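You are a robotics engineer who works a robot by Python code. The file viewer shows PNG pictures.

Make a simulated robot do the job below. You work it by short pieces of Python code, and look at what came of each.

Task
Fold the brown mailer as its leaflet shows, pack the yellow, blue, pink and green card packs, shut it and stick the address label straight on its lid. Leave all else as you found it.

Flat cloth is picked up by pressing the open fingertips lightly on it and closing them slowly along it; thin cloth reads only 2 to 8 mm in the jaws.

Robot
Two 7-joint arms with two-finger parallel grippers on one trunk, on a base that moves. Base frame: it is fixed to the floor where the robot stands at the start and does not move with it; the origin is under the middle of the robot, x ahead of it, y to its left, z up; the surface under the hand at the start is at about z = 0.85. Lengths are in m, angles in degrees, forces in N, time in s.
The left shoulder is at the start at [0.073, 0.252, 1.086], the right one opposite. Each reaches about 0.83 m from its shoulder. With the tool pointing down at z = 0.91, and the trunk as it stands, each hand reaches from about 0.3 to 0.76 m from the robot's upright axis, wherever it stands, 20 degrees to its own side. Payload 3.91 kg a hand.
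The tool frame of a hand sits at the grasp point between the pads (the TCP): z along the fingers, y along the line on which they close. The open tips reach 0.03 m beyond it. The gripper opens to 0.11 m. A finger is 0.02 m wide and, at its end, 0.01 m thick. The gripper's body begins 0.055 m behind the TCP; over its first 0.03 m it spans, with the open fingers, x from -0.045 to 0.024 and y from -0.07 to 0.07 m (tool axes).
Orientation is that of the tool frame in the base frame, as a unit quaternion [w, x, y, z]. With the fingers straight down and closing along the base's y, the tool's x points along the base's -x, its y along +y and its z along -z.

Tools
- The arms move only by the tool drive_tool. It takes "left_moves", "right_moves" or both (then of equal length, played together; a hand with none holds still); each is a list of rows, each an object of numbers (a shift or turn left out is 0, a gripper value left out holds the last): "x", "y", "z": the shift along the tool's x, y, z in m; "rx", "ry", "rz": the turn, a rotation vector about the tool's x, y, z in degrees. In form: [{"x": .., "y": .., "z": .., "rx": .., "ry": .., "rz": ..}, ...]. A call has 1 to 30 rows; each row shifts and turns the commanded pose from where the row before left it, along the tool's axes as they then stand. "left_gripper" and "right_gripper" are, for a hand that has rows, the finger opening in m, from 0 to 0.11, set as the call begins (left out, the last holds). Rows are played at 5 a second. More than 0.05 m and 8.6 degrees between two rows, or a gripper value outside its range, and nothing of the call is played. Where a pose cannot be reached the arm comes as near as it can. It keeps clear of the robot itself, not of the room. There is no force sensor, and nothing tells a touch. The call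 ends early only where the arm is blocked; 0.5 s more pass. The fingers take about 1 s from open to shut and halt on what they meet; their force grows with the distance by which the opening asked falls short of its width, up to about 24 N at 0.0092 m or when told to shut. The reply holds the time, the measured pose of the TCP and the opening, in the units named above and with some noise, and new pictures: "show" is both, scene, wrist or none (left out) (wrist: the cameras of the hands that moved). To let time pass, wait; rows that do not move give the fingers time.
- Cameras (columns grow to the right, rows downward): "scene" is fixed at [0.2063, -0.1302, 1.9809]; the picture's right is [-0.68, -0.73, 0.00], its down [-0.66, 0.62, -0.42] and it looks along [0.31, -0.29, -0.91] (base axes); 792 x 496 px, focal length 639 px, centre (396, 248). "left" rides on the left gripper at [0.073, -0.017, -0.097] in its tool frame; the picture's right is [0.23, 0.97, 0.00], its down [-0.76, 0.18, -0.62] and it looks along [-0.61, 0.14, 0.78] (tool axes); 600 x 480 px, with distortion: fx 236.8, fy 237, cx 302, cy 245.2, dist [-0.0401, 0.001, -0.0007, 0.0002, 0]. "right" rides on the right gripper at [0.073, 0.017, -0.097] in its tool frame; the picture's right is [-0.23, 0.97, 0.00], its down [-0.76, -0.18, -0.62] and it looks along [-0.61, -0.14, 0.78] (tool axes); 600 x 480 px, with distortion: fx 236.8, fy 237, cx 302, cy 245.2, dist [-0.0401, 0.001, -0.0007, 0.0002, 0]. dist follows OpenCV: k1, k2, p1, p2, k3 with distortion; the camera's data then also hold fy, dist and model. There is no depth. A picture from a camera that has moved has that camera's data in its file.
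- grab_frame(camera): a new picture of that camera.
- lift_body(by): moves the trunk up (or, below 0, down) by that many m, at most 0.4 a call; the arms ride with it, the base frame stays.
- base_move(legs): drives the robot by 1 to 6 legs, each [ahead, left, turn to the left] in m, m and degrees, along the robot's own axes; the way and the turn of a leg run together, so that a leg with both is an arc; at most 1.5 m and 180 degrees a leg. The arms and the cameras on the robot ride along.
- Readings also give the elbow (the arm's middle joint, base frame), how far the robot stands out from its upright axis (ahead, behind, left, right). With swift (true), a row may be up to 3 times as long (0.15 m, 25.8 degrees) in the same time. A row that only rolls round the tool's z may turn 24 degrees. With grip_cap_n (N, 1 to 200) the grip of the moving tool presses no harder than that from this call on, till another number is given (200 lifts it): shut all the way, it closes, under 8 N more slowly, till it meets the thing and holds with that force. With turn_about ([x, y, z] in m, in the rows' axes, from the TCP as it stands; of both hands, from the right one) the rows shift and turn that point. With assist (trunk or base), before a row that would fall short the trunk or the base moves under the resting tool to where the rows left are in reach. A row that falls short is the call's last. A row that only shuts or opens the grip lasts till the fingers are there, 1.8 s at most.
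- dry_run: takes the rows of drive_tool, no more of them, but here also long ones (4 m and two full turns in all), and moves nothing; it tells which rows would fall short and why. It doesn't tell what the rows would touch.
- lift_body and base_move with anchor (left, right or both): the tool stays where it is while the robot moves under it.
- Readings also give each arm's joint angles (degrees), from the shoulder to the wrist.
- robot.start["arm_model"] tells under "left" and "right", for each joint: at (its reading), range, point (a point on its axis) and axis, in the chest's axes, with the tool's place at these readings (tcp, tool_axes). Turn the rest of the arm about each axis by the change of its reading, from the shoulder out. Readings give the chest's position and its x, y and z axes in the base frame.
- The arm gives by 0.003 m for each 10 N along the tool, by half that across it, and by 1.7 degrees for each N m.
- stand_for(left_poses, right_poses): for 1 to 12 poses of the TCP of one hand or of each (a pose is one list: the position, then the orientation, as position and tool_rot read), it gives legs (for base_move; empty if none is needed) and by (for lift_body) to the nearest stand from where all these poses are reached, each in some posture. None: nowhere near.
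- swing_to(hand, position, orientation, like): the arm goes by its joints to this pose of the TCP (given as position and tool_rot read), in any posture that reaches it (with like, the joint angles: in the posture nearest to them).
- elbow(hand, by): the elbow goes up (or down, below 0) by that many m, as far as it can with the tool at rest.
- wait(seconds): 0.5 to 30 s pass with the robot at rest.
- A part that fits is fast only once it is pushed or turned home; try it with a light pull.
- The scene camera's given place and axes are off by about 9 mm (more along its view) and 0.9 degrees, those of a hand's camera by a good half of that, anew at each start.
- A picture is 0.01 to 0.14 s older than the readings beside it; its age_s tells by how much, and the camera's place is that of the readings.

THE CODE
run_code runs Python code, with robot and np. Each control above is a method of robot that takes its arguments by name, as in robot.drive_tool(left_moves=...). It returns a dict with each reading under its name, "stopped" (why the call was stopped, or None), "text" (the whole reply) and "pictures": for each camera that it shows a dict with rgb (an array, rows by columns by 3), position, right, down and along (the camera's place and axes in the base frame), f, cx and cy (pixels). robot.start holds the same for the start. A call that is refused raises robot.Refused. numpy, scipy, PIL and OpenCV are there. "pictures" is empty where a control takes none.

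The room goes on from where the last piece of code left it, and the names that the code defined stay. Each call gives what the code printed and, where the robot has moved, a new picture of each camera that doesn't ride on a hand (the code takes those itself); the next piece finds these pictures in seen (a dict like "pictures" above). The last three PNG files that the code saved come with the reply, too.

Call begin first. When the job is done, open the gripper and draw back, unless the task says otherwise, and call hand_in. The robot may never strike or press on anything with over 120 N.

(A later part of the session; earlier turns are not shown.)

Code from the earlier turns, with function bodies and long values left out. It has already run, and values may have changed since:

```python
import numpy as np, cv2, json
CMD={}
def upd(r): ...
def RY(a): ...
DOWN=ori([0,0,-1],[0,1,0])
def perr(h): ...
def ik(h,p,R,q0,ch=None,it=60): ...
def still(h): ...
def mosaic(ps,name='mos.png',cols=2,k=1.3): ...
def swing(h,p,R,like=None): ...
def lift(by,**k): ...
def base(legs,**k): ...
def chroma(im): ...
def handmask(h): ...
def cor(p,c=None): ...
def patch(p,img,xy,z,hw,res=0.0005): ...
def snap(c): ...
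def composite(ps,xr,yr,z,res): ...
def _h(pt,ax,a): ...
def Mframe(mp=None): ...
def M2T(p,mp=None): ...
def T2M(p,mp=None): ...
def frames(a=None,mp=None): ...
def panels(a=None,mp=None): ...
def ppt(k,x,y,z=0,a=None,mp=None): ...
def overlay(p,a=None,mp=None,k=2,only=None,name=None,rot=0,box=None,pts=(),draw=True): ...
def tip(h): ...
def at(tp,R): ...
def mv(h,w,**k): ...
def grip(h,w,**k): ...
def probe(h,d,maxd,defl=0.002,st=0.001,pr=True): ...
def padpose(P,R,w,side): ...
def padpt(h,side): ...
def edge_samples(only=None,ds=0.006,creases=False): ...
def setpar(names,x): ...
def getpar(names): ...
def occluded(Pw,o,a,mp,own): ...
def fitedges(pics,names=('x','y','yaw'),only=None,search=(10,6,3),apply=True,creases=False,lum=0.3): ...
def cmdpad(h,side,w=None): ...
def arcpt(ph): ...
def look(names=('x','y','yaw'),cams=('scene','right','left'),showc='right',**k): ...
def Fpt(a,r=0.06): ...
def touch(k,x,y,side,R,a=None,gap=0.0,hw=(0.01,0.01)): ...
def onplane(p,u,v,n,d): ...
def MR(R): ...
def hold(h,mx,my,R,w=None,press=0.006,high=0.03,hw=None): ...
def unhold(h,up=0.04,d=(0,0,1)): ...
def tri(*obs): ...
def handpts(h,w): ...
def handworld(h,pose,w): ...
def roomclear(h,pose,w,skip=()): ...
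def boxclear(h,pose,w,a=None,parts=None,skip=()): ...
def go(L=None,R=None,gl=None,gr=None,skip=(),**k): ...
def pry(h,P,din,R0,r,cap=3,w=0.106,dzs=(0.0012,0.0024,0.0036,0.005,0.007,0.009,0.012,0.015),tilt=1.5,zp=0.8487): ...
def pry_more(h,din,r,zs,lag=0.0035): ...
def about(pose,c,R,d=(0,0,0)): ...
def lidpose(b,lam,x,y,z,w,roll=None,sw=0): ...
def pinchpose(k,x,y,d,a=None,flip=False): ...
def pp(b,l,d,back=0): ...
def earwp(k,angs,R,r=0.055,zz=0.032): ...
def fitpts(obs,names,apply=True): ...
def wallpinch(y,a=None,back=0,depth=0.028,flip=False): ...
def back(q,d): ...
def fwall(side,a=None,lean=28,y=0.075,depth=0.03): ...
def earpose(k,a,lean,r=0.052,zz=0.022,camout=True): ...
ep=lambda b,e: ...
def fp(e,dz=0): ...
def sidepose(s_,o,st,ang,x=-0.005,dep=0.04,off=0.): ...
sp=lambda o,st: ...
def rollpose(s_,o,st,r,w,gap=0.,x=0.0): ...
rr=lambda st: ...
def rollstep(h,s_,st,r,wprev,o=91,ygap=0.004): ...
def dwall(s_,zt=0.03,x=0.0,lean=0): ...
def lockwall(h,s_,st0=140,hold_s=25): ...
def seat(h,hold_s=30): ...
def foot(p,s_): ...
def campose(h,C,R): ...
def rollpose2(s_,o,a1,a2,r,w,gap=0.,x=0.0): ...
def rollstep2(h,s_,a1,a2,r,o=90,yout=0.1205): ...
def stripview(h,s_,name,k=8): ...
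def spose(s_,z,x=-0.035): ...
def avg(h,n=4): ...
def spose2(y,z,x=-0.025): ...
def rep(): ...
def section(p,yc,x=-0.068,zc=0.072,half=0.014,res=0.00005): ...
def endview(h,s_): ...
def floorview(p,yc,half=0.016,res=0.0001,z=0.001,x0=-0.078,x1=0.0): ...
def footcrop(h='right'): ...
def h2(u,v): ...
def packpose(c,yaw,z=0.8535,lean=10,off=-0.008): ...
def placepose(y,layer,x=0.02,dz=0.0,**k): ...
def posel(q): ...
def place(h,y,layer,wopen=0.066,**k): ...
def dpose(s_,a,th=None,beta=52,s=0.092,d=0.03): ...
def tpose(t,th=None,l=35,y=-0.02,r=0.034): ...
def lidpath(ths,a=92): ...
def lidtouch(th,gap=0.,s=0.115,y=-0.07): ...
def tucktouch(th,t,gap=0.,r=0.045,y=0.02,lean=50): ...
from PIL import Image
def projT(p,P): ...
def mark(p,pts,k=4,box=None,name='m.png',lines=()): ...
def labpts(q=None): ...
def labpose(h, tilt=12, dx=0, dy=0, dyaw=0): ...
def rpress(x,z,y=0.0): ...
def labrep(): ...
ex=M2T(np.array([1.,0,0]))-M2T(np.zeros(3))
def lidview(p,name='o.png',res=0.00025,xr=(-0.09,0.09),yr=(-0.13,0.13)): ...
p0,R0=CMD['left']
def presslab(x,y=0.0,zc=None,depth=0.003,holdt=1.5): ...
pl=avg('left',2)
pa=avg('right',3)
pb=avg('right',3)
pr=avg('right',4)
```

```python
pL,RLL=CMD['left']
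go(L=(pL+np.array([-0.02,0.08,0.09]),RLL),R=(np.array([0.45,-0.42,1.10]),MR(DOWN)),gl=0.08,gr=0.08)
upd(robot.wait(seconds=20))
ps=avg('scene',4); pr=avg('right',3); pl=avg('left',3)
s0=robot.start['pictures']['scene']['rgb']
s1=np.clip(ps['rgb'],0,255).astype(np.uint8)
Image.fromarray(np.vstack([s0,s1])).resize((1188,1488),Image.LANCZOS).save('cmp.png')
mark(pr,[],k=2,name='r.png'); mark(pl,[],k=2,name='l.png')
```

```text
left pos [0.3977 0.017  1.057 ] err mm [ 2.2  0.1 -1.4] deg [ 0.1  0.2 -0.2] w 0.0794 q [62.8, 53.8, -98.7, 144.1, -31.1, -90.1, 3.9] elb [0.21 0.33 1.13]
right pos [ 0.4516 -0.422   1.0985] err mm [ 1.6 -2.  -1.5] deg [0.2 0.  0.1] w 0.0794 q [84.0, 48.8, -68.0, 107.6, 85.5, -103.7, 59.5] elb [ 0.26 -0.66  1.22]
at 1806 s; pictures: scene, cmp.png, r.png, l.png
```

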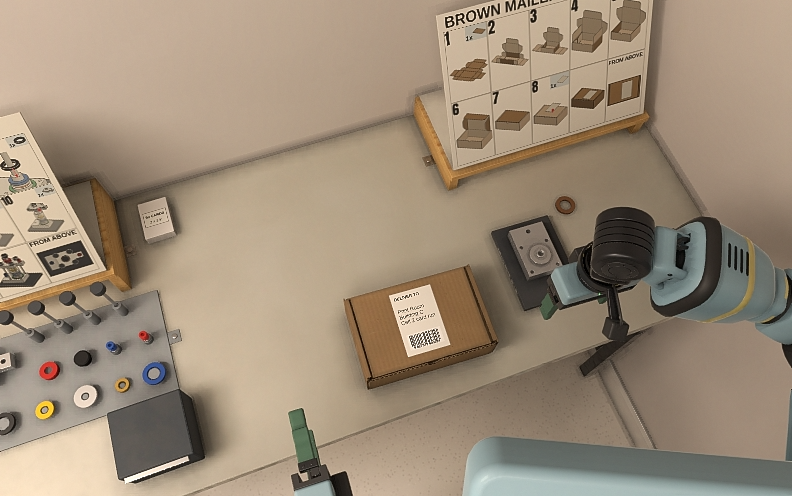

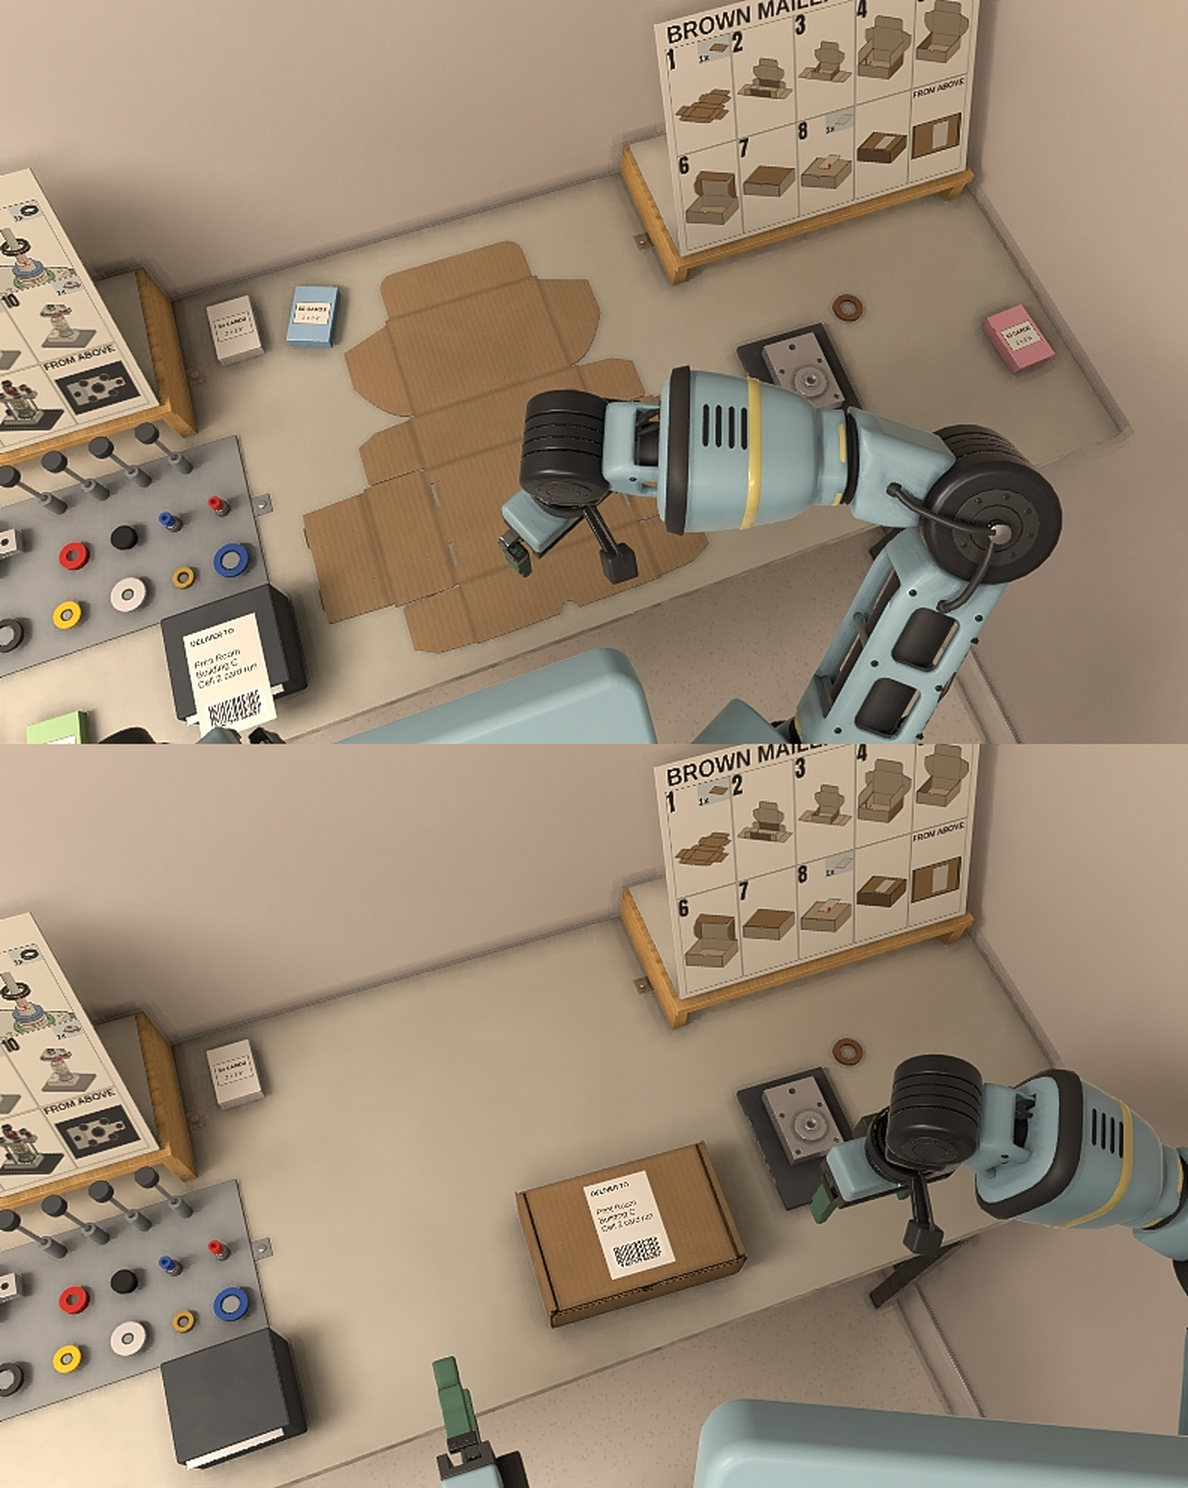

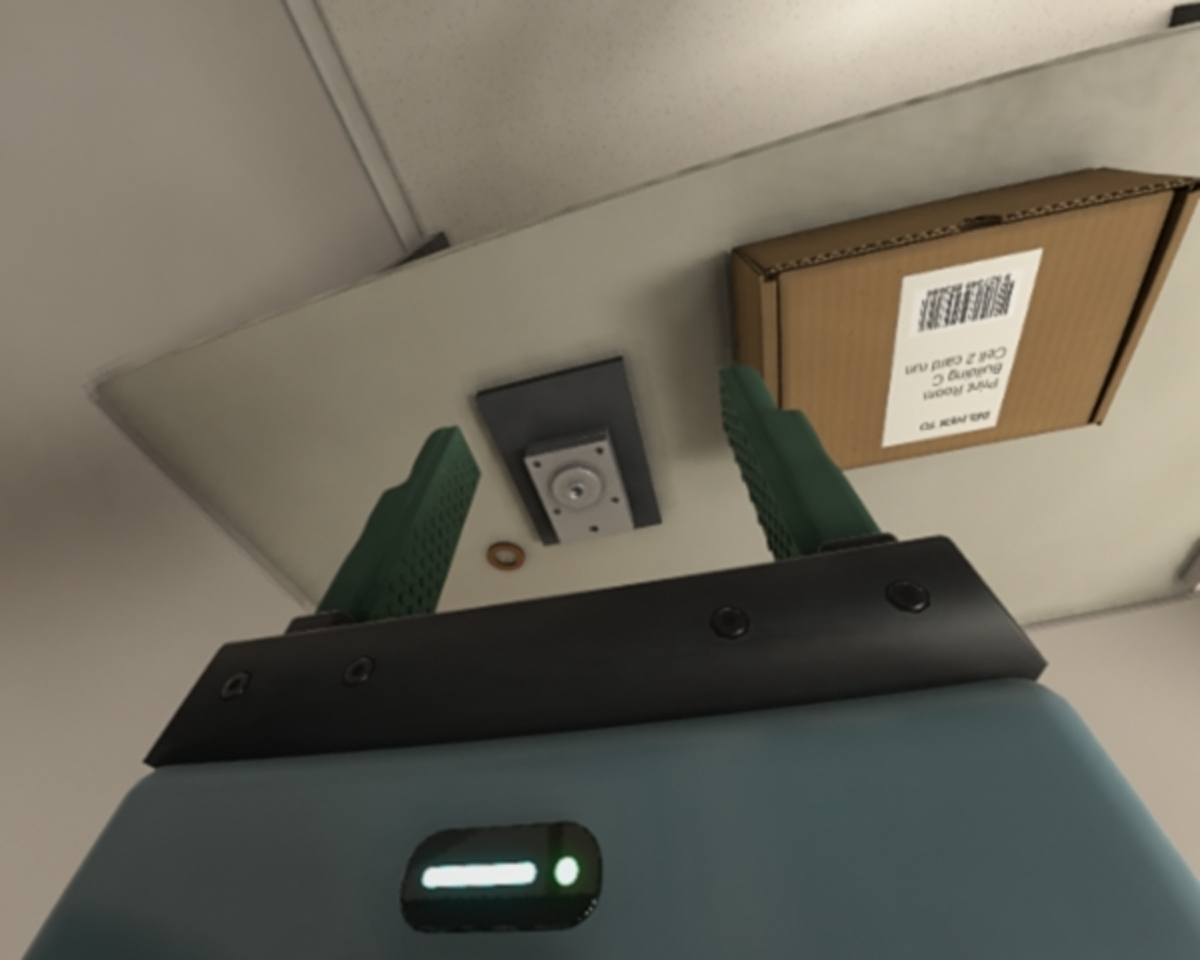

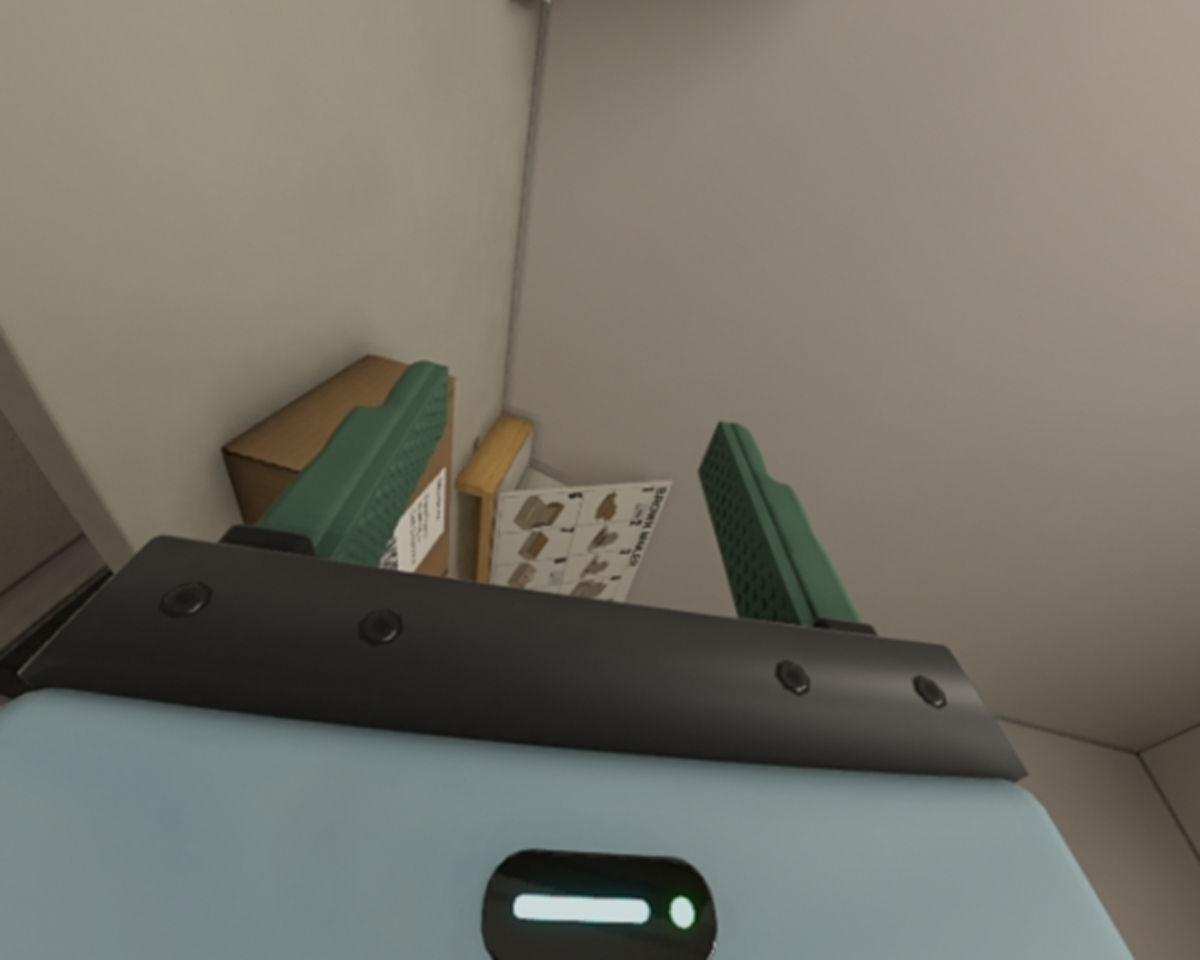

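Request:
hand_in()

```text
Handed in.
```

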